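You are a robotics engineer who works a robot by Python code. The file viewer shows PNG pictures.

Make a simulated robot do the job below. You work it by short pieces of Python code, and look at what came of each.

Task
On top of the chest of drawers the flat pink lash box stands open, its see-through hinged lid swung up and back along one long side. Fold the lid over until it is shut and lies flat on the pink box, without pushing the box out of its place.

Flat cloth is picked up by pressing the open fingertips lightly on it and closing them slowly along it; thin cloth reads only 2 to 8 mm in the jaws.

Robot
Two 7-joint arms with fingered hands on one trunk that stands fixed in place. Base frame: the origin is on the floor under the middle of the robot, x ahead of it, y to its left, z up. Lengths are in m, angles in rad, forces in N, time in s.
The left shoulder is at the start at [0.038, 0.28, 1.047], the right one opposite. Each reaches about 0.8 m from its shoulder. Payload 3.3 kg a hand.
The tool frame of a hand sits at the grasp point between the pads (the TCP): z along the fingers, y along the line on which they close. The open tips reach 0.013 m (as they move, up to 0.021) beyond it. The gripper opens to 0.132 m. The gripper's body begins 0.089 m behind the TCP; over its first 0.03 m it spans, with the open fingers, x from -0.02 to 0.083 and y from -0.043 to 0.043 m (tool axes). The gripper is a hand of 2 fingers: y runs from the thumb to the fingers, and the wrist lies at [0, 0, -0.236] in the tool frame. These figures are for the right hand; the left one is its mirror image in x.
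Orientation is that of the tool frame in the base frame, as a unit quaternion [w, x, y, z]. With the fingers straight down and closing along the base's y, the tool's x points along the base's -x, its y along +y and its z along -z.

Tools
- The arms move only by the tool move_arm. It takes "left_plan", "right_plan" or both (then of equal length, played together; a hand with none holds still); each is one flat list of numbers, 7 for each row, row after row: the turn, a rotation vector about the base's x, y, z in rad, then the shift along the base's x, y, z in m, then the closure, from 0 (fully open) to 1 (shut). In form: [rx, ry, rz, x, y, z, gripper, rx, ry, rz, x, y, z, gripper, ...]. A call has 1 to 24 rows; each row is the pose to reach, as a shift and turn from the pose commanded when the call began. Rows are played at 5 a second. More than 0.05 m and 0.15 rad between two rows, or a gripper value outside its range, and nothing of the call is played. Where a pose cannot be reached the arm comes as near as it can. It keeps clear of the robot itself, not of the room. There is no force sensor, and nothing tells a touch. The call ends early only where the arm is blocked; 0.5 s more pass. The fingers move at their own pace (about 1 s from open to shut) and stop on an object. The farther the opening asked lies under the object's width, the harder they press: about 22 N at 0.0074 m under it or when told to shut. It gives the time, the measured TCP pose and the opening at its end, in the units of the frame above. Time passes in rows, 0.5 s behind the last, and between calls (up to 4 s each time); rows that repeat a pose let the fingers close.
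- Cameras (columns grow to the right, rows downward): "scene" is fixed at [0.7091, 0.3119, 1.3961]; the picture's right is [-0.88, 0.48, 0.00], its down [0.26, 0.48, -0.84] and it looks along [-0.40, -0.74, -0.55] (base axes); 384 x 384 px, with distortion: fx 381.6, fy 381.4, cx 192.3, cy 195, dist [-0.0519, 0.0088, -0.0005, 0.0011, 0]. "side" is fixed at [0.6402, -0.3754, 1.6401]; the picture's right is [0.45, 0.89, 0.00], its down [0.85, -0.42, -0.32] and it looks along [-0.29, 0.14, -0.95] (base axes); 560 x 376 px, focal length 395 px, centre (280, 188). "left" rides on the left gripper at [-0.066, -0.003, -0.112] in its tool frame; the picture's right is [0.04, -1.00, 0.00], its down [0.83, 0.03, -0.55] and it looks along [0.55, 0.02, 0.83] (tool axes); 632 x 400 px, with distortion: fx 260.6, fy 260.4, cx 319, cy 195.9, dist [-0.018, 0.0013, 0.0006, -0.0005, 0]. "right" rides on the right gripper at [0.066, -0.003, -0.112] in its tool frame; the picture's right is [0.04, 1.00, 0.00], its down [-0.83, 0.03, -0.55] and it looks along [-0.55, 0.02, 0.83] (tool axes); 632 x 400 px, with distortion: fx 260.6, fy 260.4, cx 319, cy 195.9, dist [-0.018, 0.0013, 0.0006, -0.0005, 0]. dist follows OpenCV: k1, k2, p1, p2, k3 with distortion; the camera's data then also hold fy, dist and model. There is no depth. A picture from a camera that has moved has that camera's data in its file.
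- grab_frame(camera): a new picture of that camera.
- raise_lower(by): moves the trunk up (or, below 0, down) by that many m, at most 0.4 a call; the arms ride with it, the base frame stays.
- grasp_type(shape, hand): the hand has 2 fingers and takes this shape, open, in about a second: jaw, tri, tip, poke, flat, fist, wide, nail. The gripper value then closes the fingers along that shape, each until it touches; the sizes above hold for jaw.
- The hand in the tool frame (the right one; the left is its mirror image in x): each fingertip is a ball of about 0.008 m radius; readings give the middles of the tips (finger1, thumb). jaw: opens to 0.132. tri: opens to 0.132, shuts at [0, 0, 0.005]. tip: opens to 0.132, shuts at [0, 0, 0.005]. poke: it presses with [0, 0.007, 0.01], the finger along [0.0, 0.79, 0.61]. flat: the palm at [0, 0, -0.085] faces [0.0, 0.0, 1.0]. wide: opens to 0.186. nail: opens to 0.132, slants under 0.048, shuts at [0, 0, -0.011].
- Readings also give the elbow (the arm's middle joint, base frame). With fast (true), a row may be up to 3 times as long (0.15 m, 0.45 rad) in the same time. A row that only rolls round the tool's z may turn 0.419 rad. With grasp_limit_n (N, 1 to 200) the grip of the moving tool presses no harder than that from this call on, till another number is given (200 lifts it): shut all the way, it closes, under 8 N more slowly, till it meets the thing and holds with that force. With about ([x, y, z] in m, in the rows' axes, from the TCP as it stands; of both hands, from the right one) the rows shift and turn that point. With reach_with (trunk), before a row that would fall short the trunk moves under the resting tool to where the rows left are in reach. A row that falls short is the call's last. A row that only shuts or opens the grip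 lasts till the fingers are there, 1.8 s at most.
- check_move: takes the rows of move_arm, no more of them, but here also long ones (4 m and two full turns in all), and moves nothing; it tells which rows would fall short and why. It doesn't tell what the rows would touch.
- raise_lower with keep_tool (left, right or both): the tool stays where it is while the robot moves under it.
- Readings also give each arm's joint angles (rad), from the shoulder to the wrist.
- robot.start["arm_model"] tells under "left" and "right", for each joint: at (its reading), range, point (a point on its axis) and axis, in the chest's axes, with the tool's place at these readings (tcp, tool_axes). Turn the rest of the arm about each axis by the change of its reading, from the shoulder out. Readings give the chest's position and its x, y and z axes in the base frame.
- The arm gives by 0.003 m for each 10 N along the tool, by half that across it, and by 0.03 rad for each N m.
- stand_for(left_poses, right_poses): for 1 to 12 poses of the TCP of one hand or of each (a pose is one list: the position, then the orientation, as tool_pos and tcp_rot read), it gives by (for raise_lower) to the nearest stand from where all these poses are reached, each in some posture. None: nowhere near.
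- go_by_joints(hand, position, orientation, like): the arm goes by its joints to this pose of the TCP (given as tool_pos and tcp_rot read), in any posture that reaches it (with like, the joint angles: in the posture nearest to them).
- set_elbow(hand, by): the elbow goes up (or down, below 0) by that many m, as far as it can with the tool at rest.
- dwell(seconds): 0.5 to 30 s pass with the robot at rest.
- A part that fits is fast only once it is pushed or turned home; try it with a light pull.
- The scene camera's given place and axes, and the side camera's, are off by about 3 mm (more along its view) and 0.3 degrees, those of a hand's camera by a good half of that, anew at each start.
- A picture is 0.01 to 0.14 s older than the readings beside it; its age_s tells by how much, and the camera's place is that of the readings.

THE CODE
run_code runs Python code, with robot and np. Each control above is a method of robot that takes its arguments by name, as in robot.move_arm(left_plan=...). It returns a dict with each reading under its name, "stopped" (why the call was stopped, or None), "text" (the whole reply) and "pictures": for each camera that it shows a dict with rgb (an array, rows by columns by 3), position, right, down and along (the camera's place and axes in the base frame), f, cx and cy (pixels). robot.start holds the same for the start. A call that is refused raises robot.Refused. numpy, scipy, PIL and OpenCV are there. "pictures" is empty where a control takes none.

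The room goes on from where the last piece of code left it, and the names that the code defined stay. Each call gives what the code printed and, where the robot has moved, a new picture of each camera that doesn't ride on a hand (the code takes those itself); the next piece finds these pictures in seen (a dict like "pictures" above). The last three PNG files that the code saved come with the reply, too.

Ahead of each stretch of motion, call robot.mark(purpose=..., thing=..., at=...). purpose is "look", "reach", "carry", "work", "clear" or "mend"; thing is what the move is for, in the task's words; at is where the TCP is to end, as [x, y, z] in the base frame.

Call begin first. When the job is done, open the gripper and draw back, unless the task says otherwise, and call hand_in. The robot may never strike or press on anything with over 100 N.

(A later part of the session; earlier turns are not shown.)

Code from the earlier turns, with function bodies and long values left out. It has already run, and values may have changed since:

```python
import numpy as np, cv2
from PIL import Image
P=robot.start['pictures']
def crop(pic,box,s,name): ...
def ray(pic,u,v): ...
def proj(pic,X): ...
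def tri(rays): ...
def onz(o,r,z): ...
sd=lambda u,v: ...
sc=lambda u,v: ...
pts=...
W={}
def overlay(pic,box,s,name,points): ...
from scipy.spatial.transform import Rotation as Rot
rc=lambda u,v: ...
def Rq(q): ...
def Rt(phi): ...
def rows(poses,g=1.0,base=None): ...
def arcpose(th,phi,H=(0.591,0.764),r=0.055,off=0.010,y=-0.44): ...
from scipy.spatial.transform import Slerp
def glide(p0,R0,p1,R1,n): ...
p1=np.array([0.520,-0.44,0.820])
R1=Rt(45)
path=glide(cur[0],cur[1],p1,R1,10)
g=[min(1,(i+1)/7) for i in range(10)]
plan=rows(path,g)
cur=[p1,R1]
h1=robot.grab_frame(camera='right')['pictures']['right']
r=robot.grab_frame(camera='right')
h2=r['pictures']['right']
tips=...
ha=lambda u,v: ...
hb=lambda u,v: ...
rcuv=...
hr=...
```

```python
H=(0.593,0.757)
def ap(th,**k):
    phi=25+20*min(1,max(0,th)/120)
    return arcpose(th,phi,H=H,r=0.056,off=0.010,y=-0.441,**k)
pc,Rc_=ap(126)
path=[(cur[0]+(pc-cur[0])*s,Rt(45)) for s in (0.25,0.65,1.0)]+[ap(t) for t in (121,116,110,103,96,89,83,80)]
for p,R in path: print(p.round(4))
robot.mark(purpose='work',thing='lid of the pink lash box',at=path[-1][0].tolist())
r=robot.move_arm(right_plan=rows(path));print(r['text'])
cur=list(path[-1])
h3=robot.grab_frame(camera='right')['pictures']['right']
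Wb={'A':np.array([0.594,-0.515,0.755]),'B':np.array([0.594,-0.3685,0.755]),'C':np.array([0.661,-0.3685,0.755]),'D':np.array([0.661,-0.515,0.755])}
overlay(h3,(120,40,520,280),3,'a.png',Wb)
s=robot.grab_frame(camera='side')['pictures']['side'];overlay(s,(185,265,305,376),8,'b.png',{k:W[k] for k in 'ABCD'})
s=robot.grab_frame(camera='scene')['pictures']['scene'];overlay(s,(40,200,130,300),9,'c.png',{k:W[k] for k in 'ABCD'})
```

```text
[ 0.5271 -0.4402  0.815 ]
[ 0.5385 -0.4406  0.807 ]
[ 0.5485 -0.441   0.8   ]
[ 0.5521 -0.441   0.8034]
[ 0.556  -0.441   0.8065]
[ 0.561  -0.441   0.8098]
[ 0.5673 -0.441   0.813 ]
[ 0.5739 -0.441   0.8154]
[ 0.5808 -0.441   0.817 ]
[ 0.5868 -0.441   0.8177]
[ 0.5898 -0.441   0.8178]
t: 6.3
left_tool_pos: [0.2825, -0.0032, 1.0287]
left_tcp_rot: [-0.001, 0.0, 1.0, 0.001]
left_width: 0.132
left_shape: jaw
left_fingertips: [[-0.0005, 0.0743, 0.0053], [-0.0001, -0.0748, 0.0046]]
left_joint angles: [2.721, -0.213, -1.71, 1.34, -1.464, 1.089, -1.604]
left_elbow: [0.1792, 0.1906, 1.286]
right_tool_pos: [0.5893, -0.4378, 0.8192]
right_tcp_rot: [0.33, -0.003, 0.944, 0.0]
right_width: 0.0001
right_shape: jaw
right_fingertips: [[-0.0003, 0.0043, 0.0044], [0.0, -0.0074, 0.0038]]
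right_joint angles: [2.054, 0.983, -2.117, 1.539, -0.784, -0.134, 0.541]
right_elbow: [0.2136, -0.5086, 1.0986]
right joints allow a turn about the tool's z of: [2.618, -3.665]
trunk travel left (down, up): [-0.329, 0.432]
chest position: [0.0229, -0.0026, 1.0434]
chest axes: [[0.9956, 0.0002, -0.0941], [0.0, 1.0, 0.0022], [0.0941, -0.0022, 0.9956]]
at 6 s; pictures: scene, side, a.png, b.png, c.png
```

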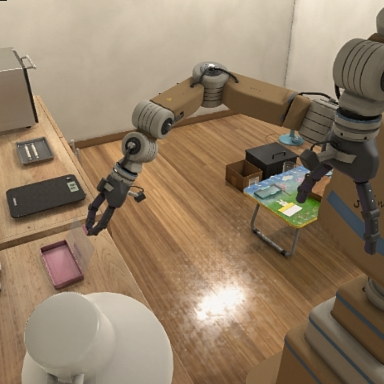

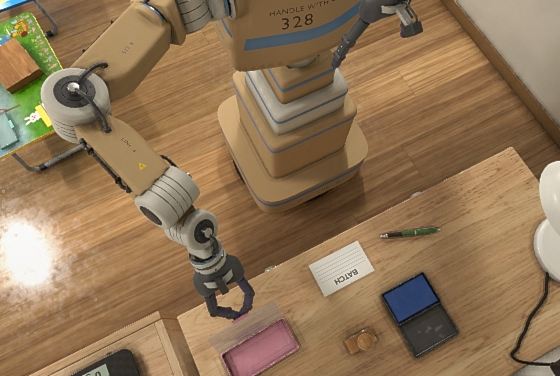

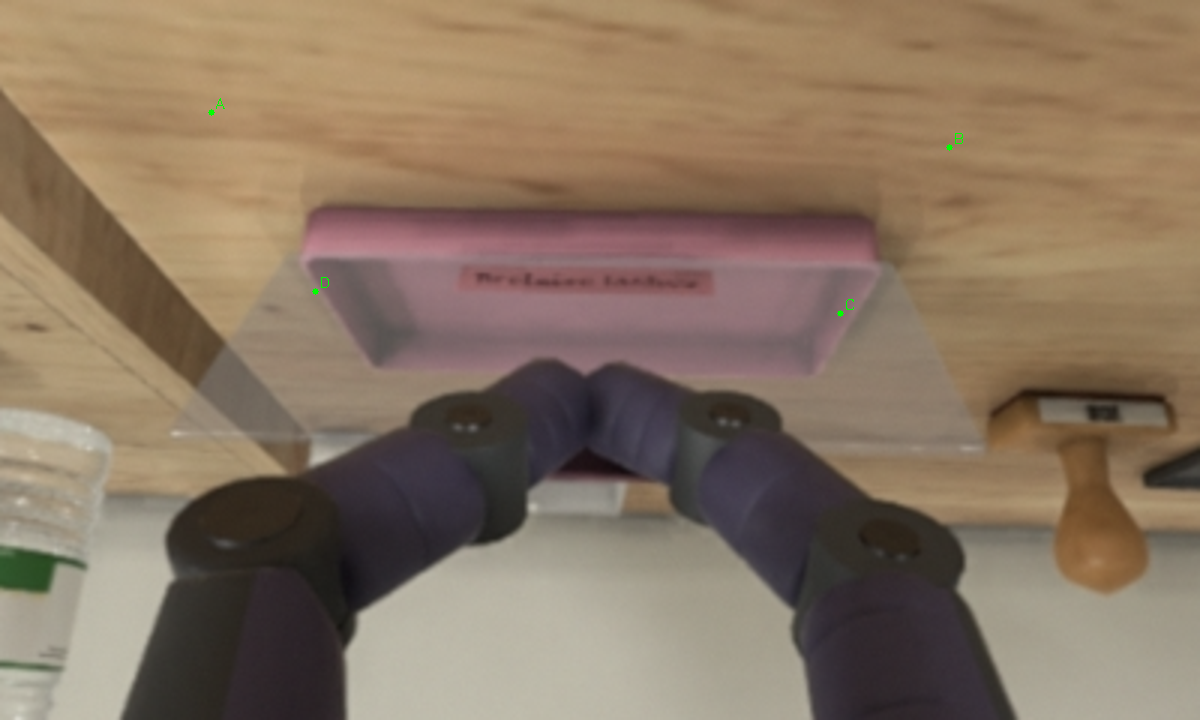

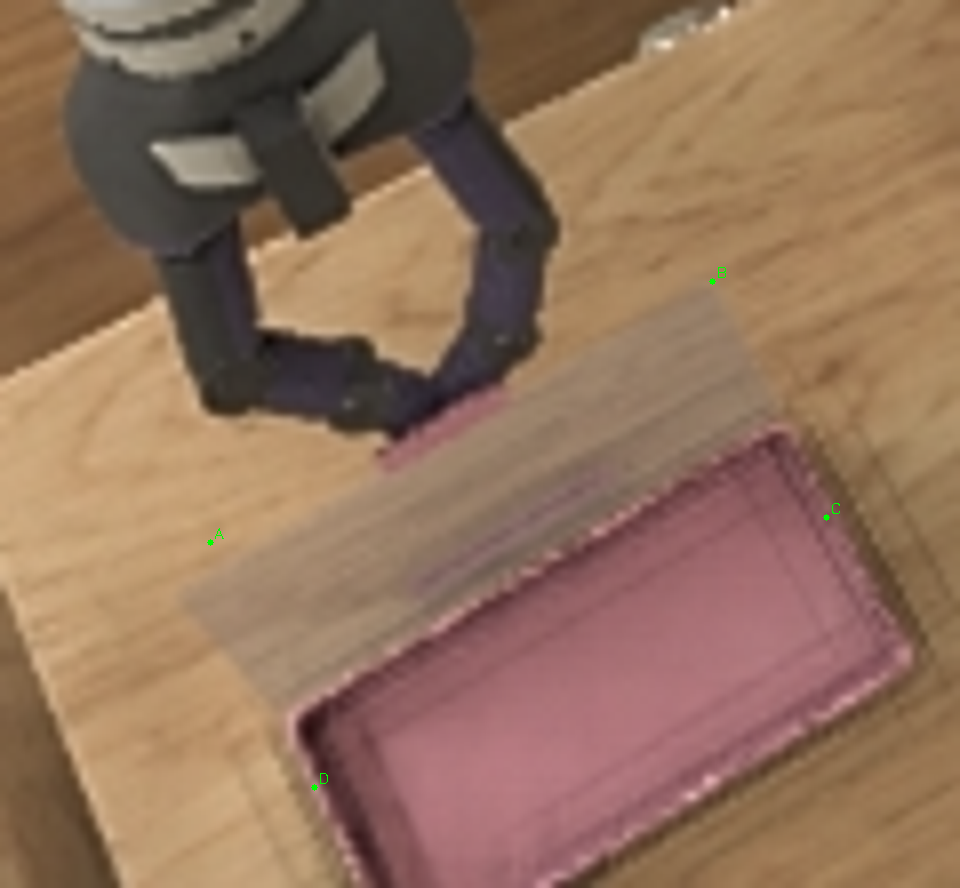

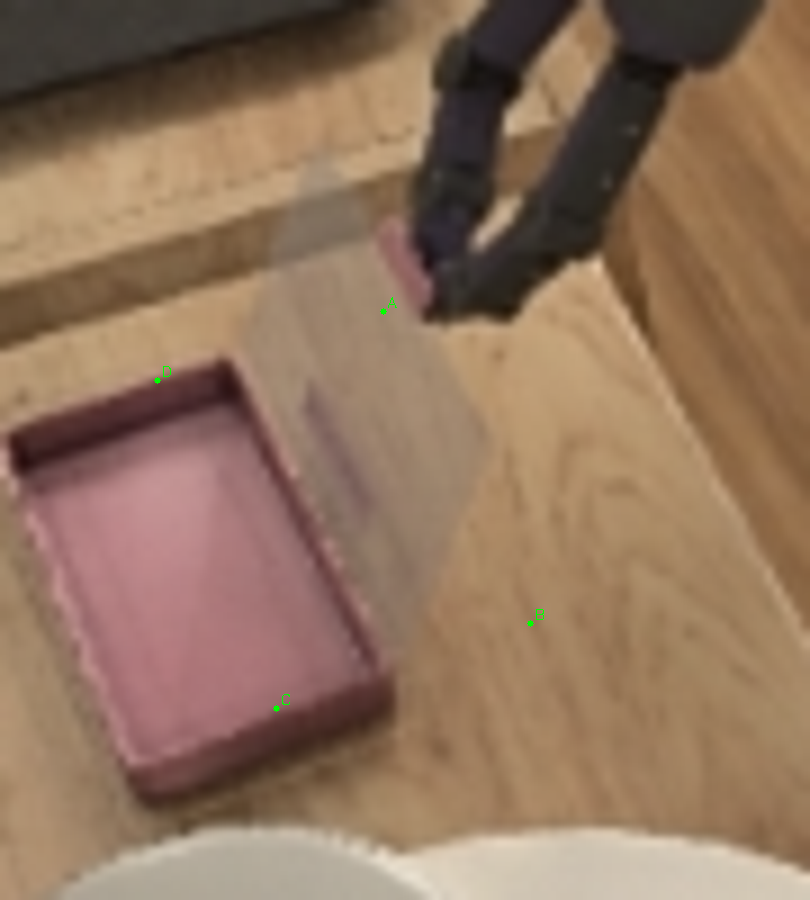

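```python
hh=lambda u,v:ray(h3,120+u/3-0.5,40+v/3-0.5)
now={'A':((292,715),(232,355),(303,256)),'B':((788,425),(392,680),(879,264)),'C':((912,655),(130,768),(818,374)),'L1':((180,600),(322,143),(170,434)),'L2':((712,283),(492,435),(985,450))}
for k,(a,b,c) in now.items():
    X,e=tri([sd(*a),sc(*b)]);X2,e2=tri([sd(*a),hh(*c)]);print(k,X.round(4),'moved',(X-W[k]).round(4),X2.round(4),np.round(e2,4))
def q(R):
    x=R.as_quat();return [float(x[3]),float(x[0]),float(x[1]),float(x[2])]
def frame(z,yhint):
    z=np.array(z,float);z/=np.linalg.norm(z);y=np.array(yhint,float);y-=z*(y@z);y/=np.linalg.norm(y);return Rot.from_matrix(np.c_[np.cross(y,z),y,z])
def sf(**k):
    try: 
        r=robot.stand_for(**k);return r['text']
    except Exception as e: return 'ERR '+str(e)
for ph in (20,10,0,-15,-30,-45):
    print('right tilt',ph,sf(right_poses=[[0.62,-0.44,0.79]+q(Rt(ph))]))
for z in [(0.65,-0.7,-0.3),(0.6,-0.65,-0.5),(0.5,-0.5,-0.7)]:
    for yy in (-0.37,-0.3,-0.2):
        print('left',z,yy,sf(left_poses=[[0.61,yy,0.77]+q(frame(z,(0.7,0.7,0)))]))
```

```text
A [ 0.6389 -0.5103  0.7667] moved [0.046  0.0028 0.0029] [ 0.6405 -0.5118  0.757 ] [0.0002 0.0002]
B [ 0.6324 -0.3652  0.7621] moved [ 0.0395  0.0018 -0.0011] [ 0.6348 -0.3663  0.7555] [0.0011 0.0011]
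C [ 0.698  -0.3622  0.7653] moved [0.0386 0.0045 0.0013] [ 0.6998 -0.3626  0.7555] [0.0005 0.0005]
L1 [ 0.6025 -0.5147  0.8263] moved [ 0.0476 -0.0019 -0.0011] [ 0.6048 -0.516   0.8183] [0.0004 0.0004]
L2 [ 0.595  -0.3677  0.8279] moved [ 0.0398 -0.0016  0.0018] [ 0.5962 -0.3681  0.8185] [0.0003 0.0003]
right tilt 20 by: -0.1
right tilt 10 by: None
right tilt 0 by: None
right tilt -15 by: None
right tilt -30 by: None
right tilt -45 by: None
left (0.65, -0.7, -0.3) -0.37 by: None
left (0.65, -0.7, -0.3) -0.3 by: None
left (0.65, -0.7, -0.3) -0.2 by: -0.3
left (0.6, -0.65, -0.5) -0.37 by: None
left (0.6, -0.65, -0.5) -0.3 by: None
left (0.6, -0.65, -0.5) -0.2 by: None
left (0.5, -0.5, -0.7) -0.37 by: None
left (0.5, -0.5, -0.7) -0.3 by: None
left (0.5, -0.5, -0.7) -0.2 by: None
at 6 s; pictures: scene, side
```

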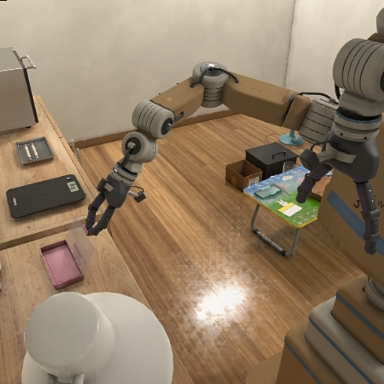

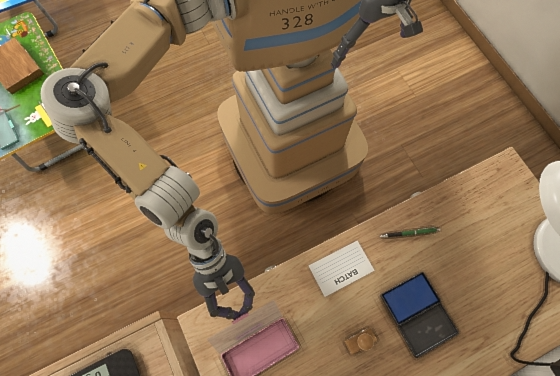

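```python
from scipy.optimize import least_squares
def boxpts(x,y,yaw,th,z=0.7552,Wd=0.1465,D=0.0665,L=0.0725):
    Rz=Rot.from_euler('z',yaw,degrees=True);t=np.radians(th);o=np.array([x,y,z]);d=np.array([np.cos(t),0,np.sin(t)])
    loc={'A':[0,-Wd/2,0],'B':[0,Wd/2,0],'C':[D,Wd/2,0],'D':[D,-Wd/2,0],'L1':np.array([0,-Wd/2,0.001])+L*d,'L2':np.array([0,Wd/2,0.001])+L*d}
    return {k:o+Rz.apply(v) for k,v in loc.items()}
def fit(obs,x0=(0.6,-0.44,0,120),free_z=False):
    def res(p):
        B=boxpts(*p);out=[]
        for k,(o,d) in obs: out+=list(np.cross(B[k]-o,d)*1000)
        return out
    s=least_squares(res,list(x0)+([0.755] if free_z else []));return s.x.round(4),np.sqrt(np.mean(s.fun**2)).round(2)
print('start, hand',fit([(k,hr[k]) for k in ('A','B','C','D','L1','L2')]),fit([(k,hr[k]) for k in ('A','B','C','D','L1','L2')],free_z=True))
print('start, side',fit([(k,sd(*pts[k][0])) for k in ('A','B','C','D','L1','L2')]))
o3=[(k,hh(*now[k][2])) for k in now]+[('D',hh(377,368))]
print('now, hand',fit(o3),fit(o3,free_z=True))
print('now, side',fit([(k,sd(*now[k][0])) for k in now]))
# table edge, neighbour edge
for uv in [(0,385),(400,180),(760,0),(5,590),(120,880)]: print('table',onz(*sd(*uv),0.742).round(3))
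cs=lambda u,v:ray(P['side'],120+u/3-0.5,180+v/3-0.5); s3=lambda u,v:ray(P['scene'],u/3-0.5,v/3-0.5)
print('neighbour corner',tri([cs(120,394),s3(325,637)]))
print('stamp top',tri([cs(738,482),ray(h2,905/2-0.5,430/2-0.5)]))
for ph,p in [(75,[0.56,-0.439,0.815]),(75,[0.61,-0.439,0.807]),(45,[0.592,-0.4415,0.815]),(25,[0.613,-0.4415,0.812]),(20,[0.618,-0.4415,0.81]),(25,[0.645,-0.4415,0.785])]:
    print(ph,p,robot.check_move(right_plan=rows([(np.array(p),Rt(ph))]))['text'].split('\n')[0])
```

```text
start, hand (array([  0.5946,  -0.4419,  -0.2905, 122.5904]), np.float64(0.22)) (array([  0.5948,  -0.4419,  -0.2907, 122.522 ,   0.7551]), np.float64(0.21))
start, side (array([ 5.94300e-01, -4.40600e-01,  7.40000e-03,  1.22253e+02]), np.float64(0.55))
now, hand (array([  0.6389,  -0.4399,   3.2368, 121.5711]), np.float64(0.32)) (array([  0.6386,  -0.4399,   3.2488, 121.7105,   0.7556]), np.float64(0.29))
now, side (array([  0.6373,  -0.4393,   3.0919, 120.6501]), np.float64(0.65))
table [ 0.529 -0.552  0.742]
table [ 0.529 -0.432  0.742]
table [ 0.529 -0.321  0.742]
table [ 0.578 -0.57   0.742]
table [ 0.657 -0.57   0.742]
neighbour corner (array([ 0.49997717, -0.59613612,  0.75090578]), [np.float64(0.0028618537761440194), np.float64(0.002861853776144052)])
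stamp top (array([ 0.74789253, -0.24153928,  0.79920416]), [np.float64(0.003562641275326717), np.float64(0.0035626412753267146)])
75 [0.56, -0.439, 0.815] every row is in reach
75 [0.61, -0.439, 0.807] every row is in reach
45 [0.592, -0.4415, 0.815] every row is in reach
25 [0.613, -0.4415, 0.812] every row is in reach
20 [0.618, -0.4415, 0.81] every row is in reach
25 [0.645, -0.4415, 0.785] every row is in reach
at 6 s; pictures: scene, side
```

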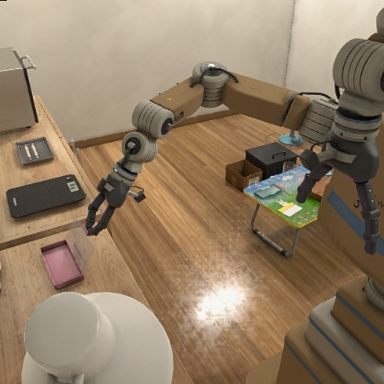

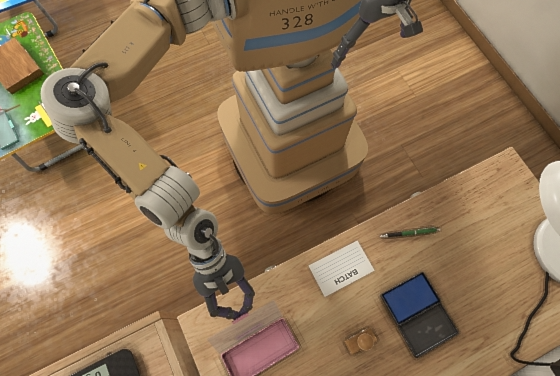

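```python
def Ry(phi,yaw=0): return Rot.from_euler('z',yaw,degrees=True)*Rt(phi)
Rg=Ry(75,3.2)
G=np.array([0.6385,-0.440,0.756])+Rot.from_euler('z',3.2,degrees=True).apply(0.056*np.array([np.cos(np.radians(121.5)),0,np.sin(np.radians(121.5))]))
pre=G-Rg.apply([0,0,0.042]);print(G,pre)
n=7;sl=Slerp([0,1],Rot.concatenate([cur[1],Rg]));path=[]
for i in range(1,n+1):
    s=i/n; a=1-(1-s)**3; b=s*s*(3-2*s)
    path.append((cur[0]+(pre-cur[0])*a,sl(b)))
g=[1,0.7,0.4,0.1,0,0,0]
plan=rows(path,g)
c=robot.check_move(right_plan=plan)['text'];print(c)
assert c.startswith('every row')
robot.mark(purpose='mend',thing='lid of the pink lash box (the box slid)',at=pre.tolist())
r=robot.move_arm(right_plan=plan);cur=[pre,Rg]
r=robot.grasp_type(shape='wide',hand='right')
def show(r): print('\n'.join(l for l in r['text'].split('\n') if not l.startswith(('left_','chest','trunk'))),'stopped:',r['stopped'])
show(r)
h4=robot.grab_frame(camera='right')['pictures']['right']
overlay(h4,(0,0,632,400),2,'a.png',boxpts(0.6389,-0.4399,3.2,121.5))
s=robot.grab_frame(camera='side')['pictures']['side'];crop(s,(160,240,320,376),6,'b.png')
```

```text
[ 0.6092857  -0.44163333  0.80374785] [ 0.56878008 -0.44389795  0.81461825]
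every row is in reach
right fingertips at the last pose, as now bent (base frame): [[0.573, -0.438, 0.815], [0.572, -0.449, 0.815]]
t: 9.0
right_tool_pos: [0.5688, -0.4421, 0.8166]
right_tcp_rot: [0.607, -0.024, 0.794, 0.016]
right_width: 0.1858
right_shape: wide
right_fingertips: [[0.0006, 0.1023, -0.0117], [0.0, -0.1023, -0.0151]]
right_joint angles: [1.609, 1.299, -2.215, 1.841, 0.473, -0.452, -0.087]
right_elbow: [0.1385, -0.5559, 1.0223] stopped: None
at 9 s; pictures: scene, side, a.png, b.png
```

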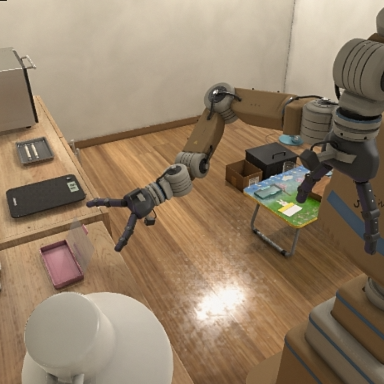

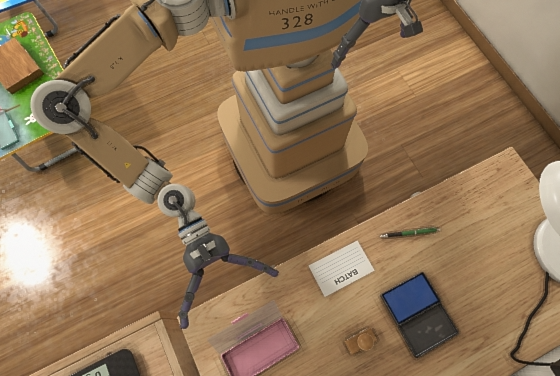

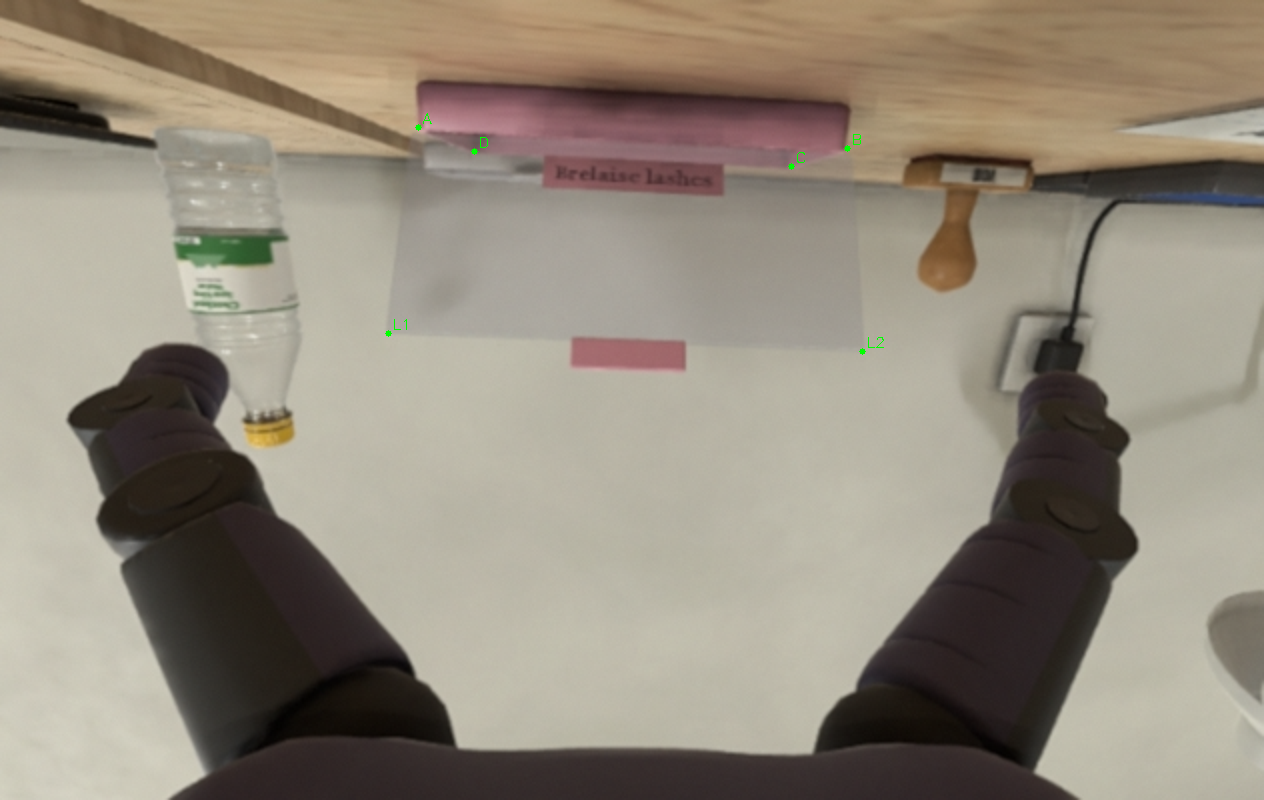

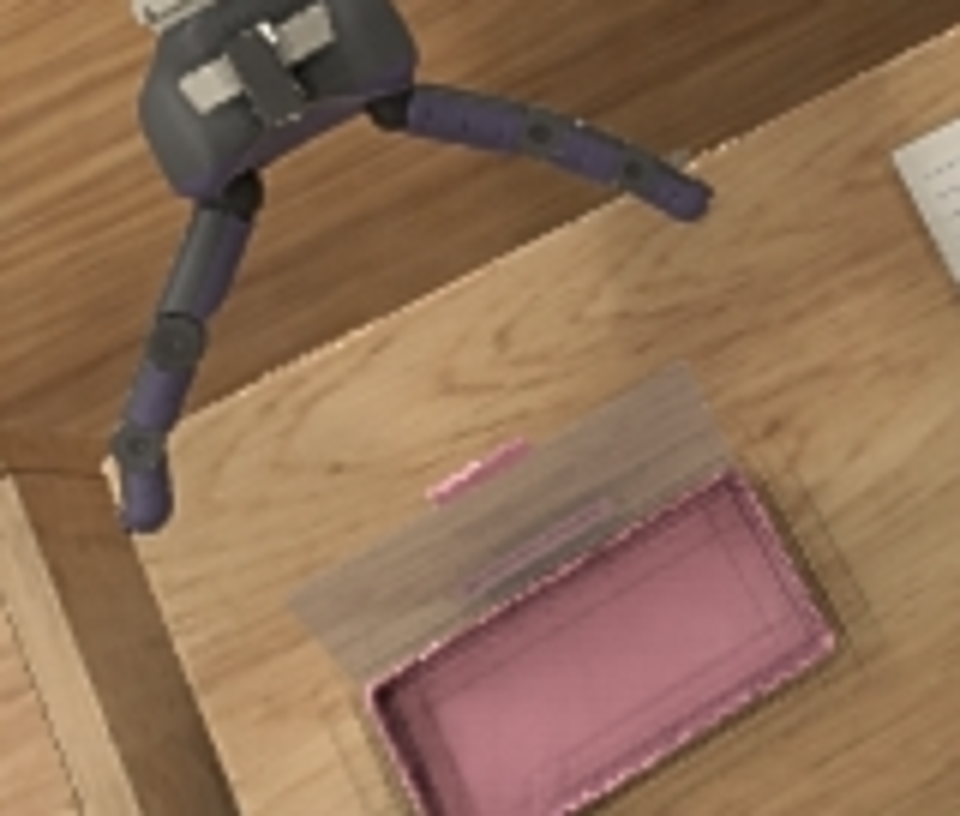

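```python
pg=G+Rg.apply([0,0,0.003])+np.array([0,-0.0012,-0.0005])
path=glide(cur[0],cur[1],pg,Rg,4)
robot.mark(purpose='mend',thing='lid of the pink lash box: take it by its side edges',at=pg.tolist())
r=robot.move_arm(right_plan=rows(path,[0.04,0.08,0.12,0.12]));cur=[pg,Rg];show(r)
def tipsw(r):
    pm=np.array(r['right_tool_pos']);Rm=Rq(r['right_tcp_rot']);return {f't{i}':pm+Rm.apply(t) for i,t in enumerate(r['right_fingertips'])}
print(tipsw(r))
h5=robot.grab_frame(camera='right')['pictures']['right']
overlay(h5,(0,0,632,400),2,'a.png',{**boxpts(0.6389,-0.4399,3.2,121.5),**tipsw(r)})
s=robot.grab_frame(camera='side')['pictures']['side'];crop(s,(160,240,320,376),6,'b.png')
s=robot.grab_frame(camera='scene')['pictures']['scene'];crop(s,(30,190,160,300),8,'c.png')
```

```text
t: 10.2
right_tool_pos: [0.6113, -0.4401, 0.8028]
right_tcp_rot: [0.607, -0.024, 0.794, 0.016]
right_width: 0.1655
right_shape: wide
right_fingertips: [[0.0004, 0.0889, -0.0049], [0.0002, -0.0907, -0.006]]
right_joint angles: [1.562, 1.157, -2.173, 1.646, 0.443, -0.419, 0.014]
right_elbow: [0.174, -0.5349, 1.0153]
right joints allow a turn about the tool's z of: [3.142, -3.142] stopped: None
{'t0': array([ 0.60135814, -0.35162279,  0.80336817]), 't1': array([ 0.61068712, -0.53098013,  0.80451952])}
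at 10 s; pictures: scene, side, a.png, b.png, c.png
```

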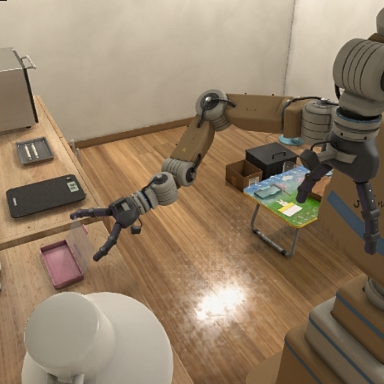

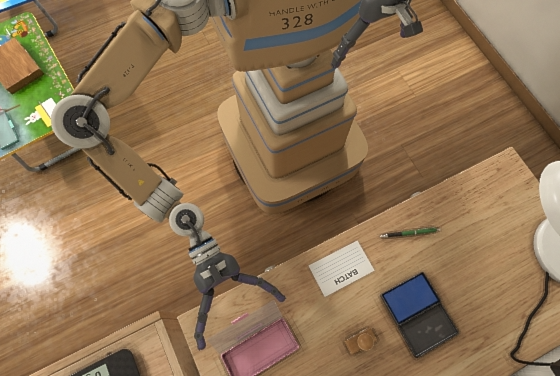

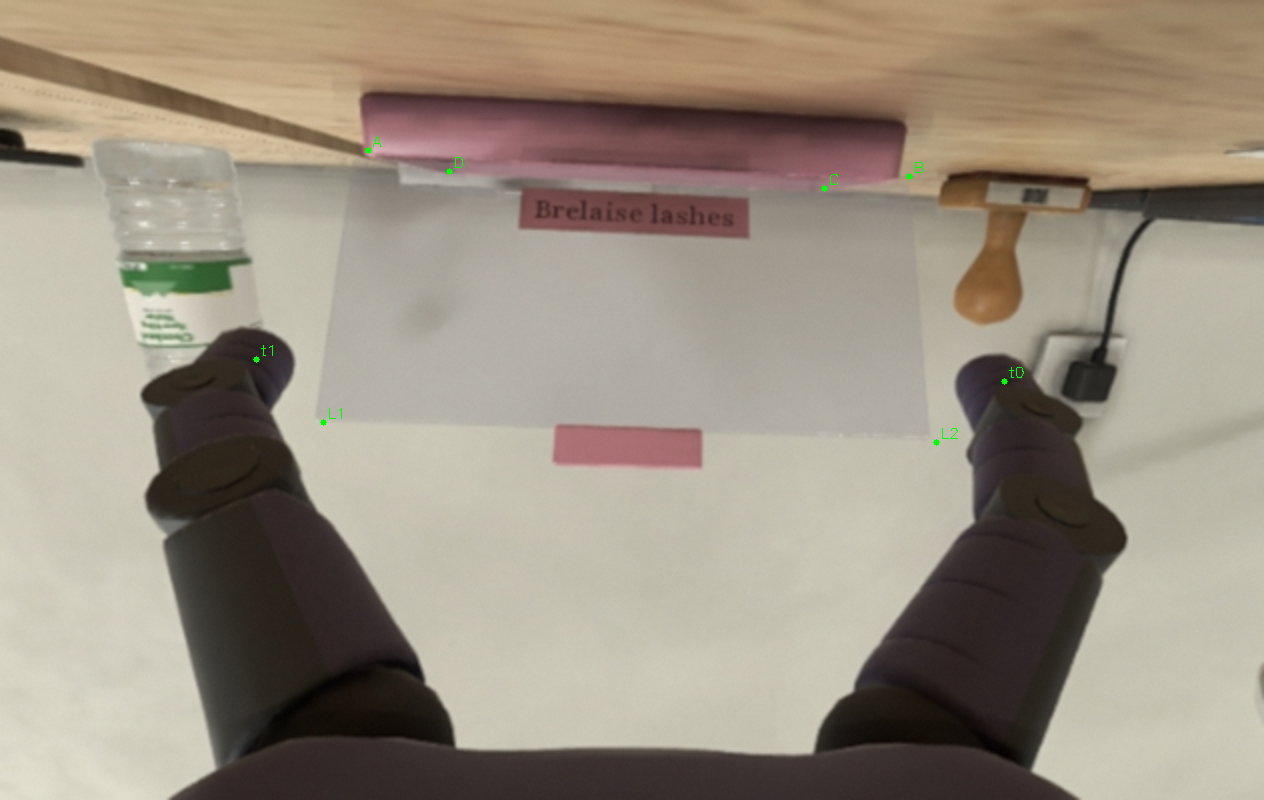

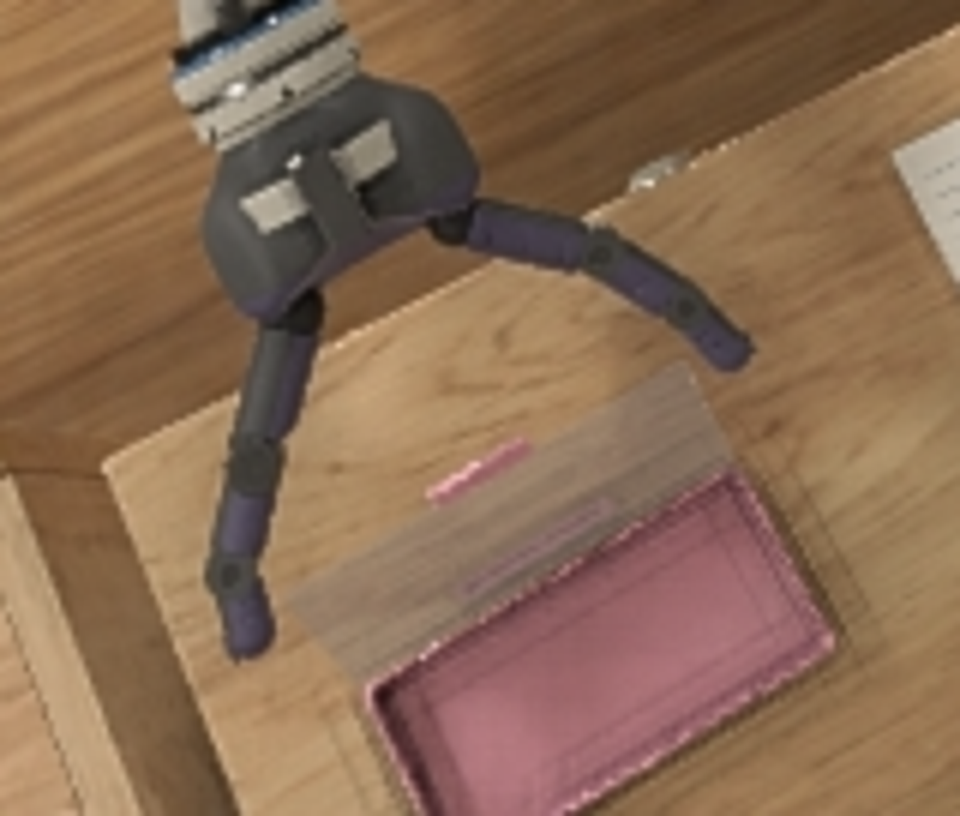

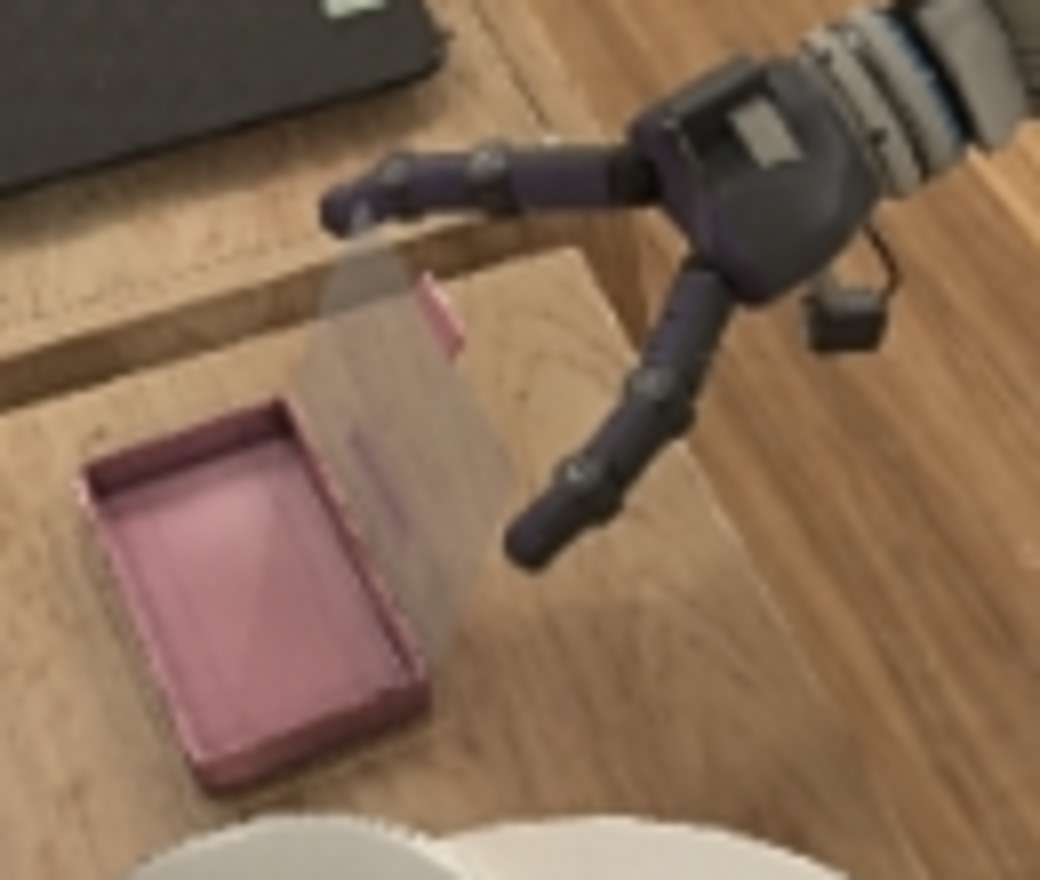

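```python
pg2=pg+Rg.apply([0,0,0.004])+np.array([0,-0.0018,0.001])
path=[(pg2,Rg)]*4
r=robot.move_arm(right_plan=rows(path,[0.13,0.18,0.24,0.32]),grasp_limit_n=15);cur=[pg2,Rg];show(r)
print(tipsw(r))
h6=robot.grab_frame(camera='right')['pictures']['right']
overlay(h6,(0,0,632,400),2,'a.png',{**boxpts(0.6389,-0.4399,3.2,121.5),**tipsw(r)})
s=robot.grab_frame(camera='side')['pictures']['side'];crop(s,(160,240,320,376),6,'b.png')
s=robot.grab_frame(camera='scene')['pictures']['scene'];crop(s,(30,190,160,300),8,'c.png')
```

```text
t: 11.8
right_tool_pos: [0.6139, -0.4424, 0.8046]
right_tcp_rot: [0.607, -0.024, 0.794, 0.016]
right_width: 0.1496
right_shape: wide
right_fingertips: [[-0.0003, 0.08, 0.0005], [-0.0002, -0.082, 0.0002]]
right_joint angles: [1.562, 1.147, -2.168, 1.623, 0.435, -0.41, 0.026]
right_elbow: [0.1773, -0.5368, 1.0122]
right joints allow a turn about the tool's z of: [3.142, -3.142] stopped: None
{'t0': array([ 0.60985605, -0.36250027,  0.80445997]), 't1': array([ 0.61886432, -0.52424886,  0.8050463 ])}
at 12 s; pictures: scene, side, a.png, b.png, c.png
```

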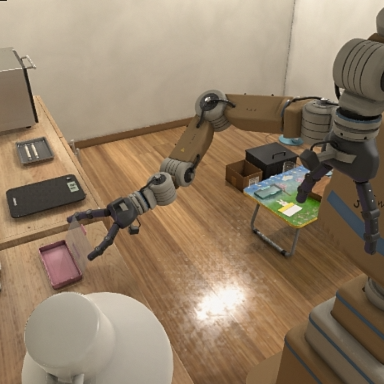

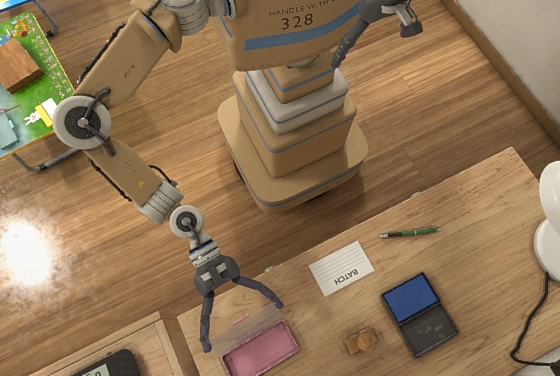

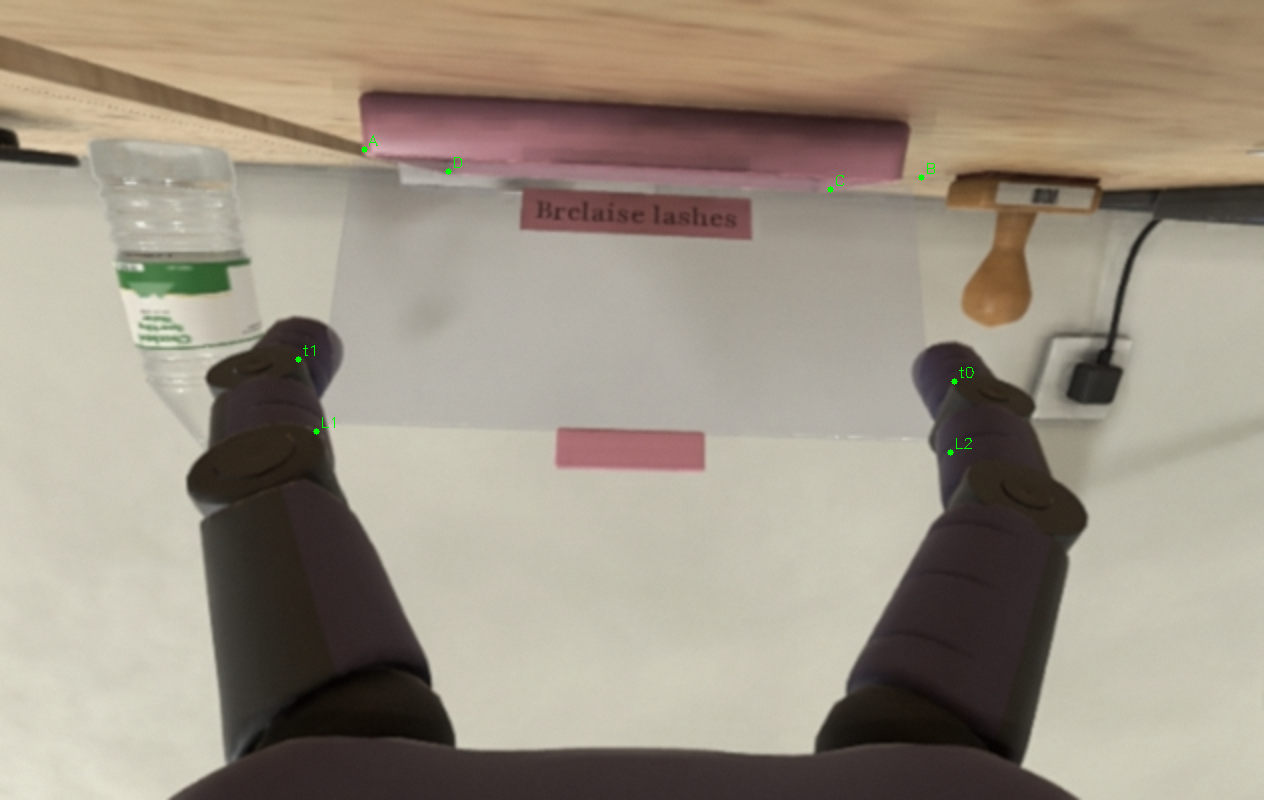

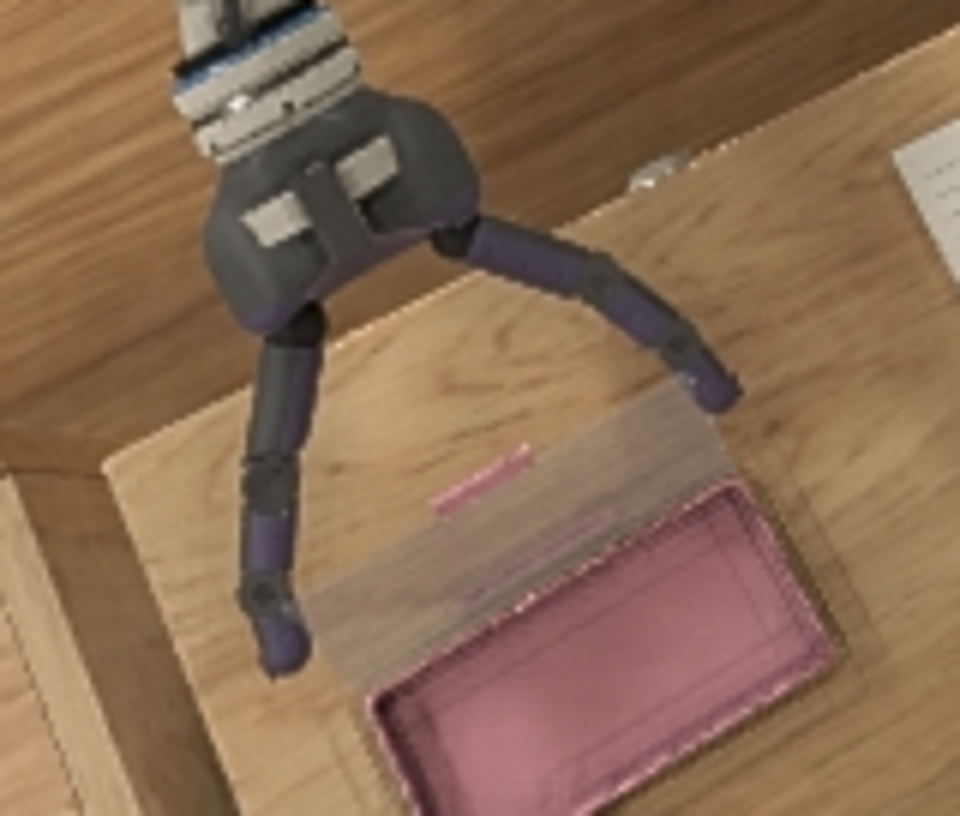

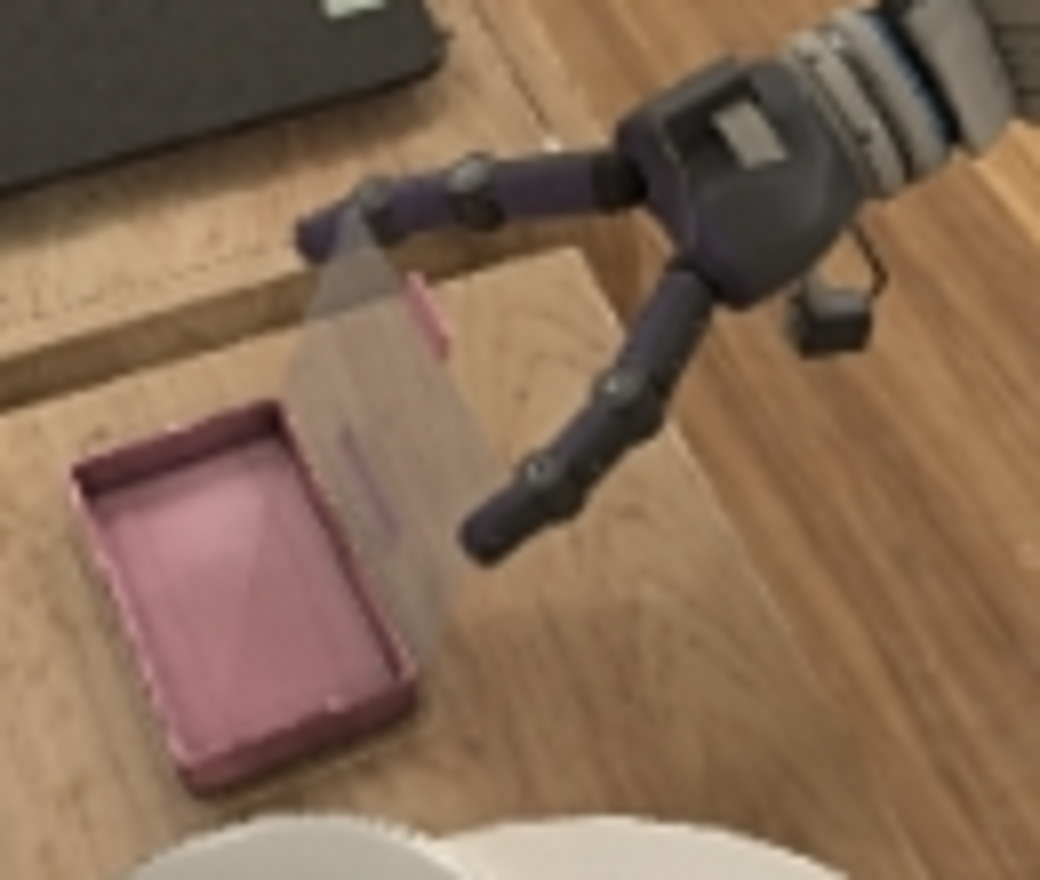

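```python
hp=lambda pic,u,v:ray(pic,u/2-0.5,v/2-0.5)
s6=lambda u,v:ray(P['side'],160+u/6-0.5,240+v/6-0.5)
print(fit([('A',hp(h6,364,153)),('B',hp(h6,906,179)),('L1',hp(h6,316,424)),('L2',hp(h6,933,440))],free_z=True))
print(fit([('A',s6(368,700)),('B',s6(740,480)),('C',s6(838,655))]))
H0=np.array([0.6405,-0.4418,0.756]); yaw0=3.2; th0=121.5   # hinge middle as gripped
Hhome=np.array([0.5945,-0.4415,0.756])
Rl=lambda yaw,th: Rot.from_euler('z',yaw,degrees=True)*Rot.from_rotvec([0,-np.radians(th),0])
relp=Rl(yaw0,th0).inv().apply(cur[0]-H0); relR=Rl(yaw0,th0).inv()*cur[1]
print(relp)
def held(Hm,yaw,th): return Hm+Rl(yaw,th).apply(relp),Rl(yaw,th)*relR
n=9;path=[]
for i in range(1,n+1):
    s=i/n;b=s*s*(3-2*s)
    Hm=H0+(Hhome-H0)*b+np.array([0,0,0.0015*min(1,i/2)])
    path.append(held(Hm,yaw0*(1-b),th0+(88-th0)*b))
for p,R in path: print(p.round(4),(p+R.apply([0.083,0,-0.089])).round(3))
plan=rows(path,0.32)
c=robot.check_move(right_plan=plan)['text'];print(c);assert c.startswith('every row')
robot.mark(purpose='mend',thing='pink lash box: back to its place, lid upright',at=path[-1][0].tolist())
r=robot.move_arm(right_plan=plan);cur=list(path[-1]);show(r)
def look(model,r=None):
    h=robot.grab_frame(camera='right')['pictures']['right']
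    overlay(h,(0,0,632,400),2,'a.png',{**model,**(tipsw(r) if r else {})})
    s=robot.grab_frame(camera='side')['pictures']['side'];overlay(s,(160,240,320,376),6,'b.png',{k:W[k] for k in 'ABCD'})
    s2=robot.grab_frame(camera='scene')['pictures']['scene'];overlay(s2,(30,190,160,300),8,'c.png',{k:W[k] for k in 'ABCD'})
    return h,s,s2
h7,sd7,sc7=look(boxpts(0.5945,-0.4415,0,88),r)
```

```text
(array([  0.6438,  -0.4416,   2.6778, 122.567 ,   0.7553]), np.float64(0.24))
(array([  0.6411,  -0.4403,   2.8362, 120.    ]), np.float64(0.46))
[ 0.05242707 -0.00108649 -0.00332   ]
[ 0.6154 -0.4441  0.8037] [ 0.507 -0.45   0.749]
[ 0.6137 -0.4439  0.8056] [ 0.502 -0.449  0.757]
[ 0.6114 -0.4435  0.8071] [ 0.497 -0.448  0.767]
[ 0.6087 -0.4432  0.8085] [ 0.491 -0.447  0.779]
[ 0.6061 -0.4429  0.8095] [ 0.486 -0.446  0.792]
[ 0.6036 -0.4427  0.81  ] [ 0.482 -0.444  0.803]
[ 0.6016 -0.4426  0.81  ] [ 0.48  -0.443  0.813]
[ 0.6002 -0.4426  0.8099] [ 0.479 -0.443  0.819]
[ 0.5996 -0.4426  0.8098] [ 0.479 -0.443  0.821]
every row is in reach
right fingertips at the last pose, as now bent (base frame): [[0.599, -0.361, 0.81], [0.599, -0.523, 0.812]]
t: 14.1
right_tool_pos: [0.5997, -0.4411, 0.8118]
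right_tcp_rot: [0.354, -0.001, 0.935, 0.0]
right_width: 0.1492
right_shape: wide
right_fingertips: [[-0.0003, 0.08, 0.0005], [-0.0002, -0.0804, -0.0004]]
right_joint angles: [1.951, 1.009, -2.021, 1.525, -0.74, -0.195, 0.483]
right_elbow: [0.2122, -0.5112, 1.0812]
right joints allow a turn about the tool's z of: [2.793, -3.665] stopped: None
at 14 s; pictures: scene, side, a.png, b.png, c.png
```

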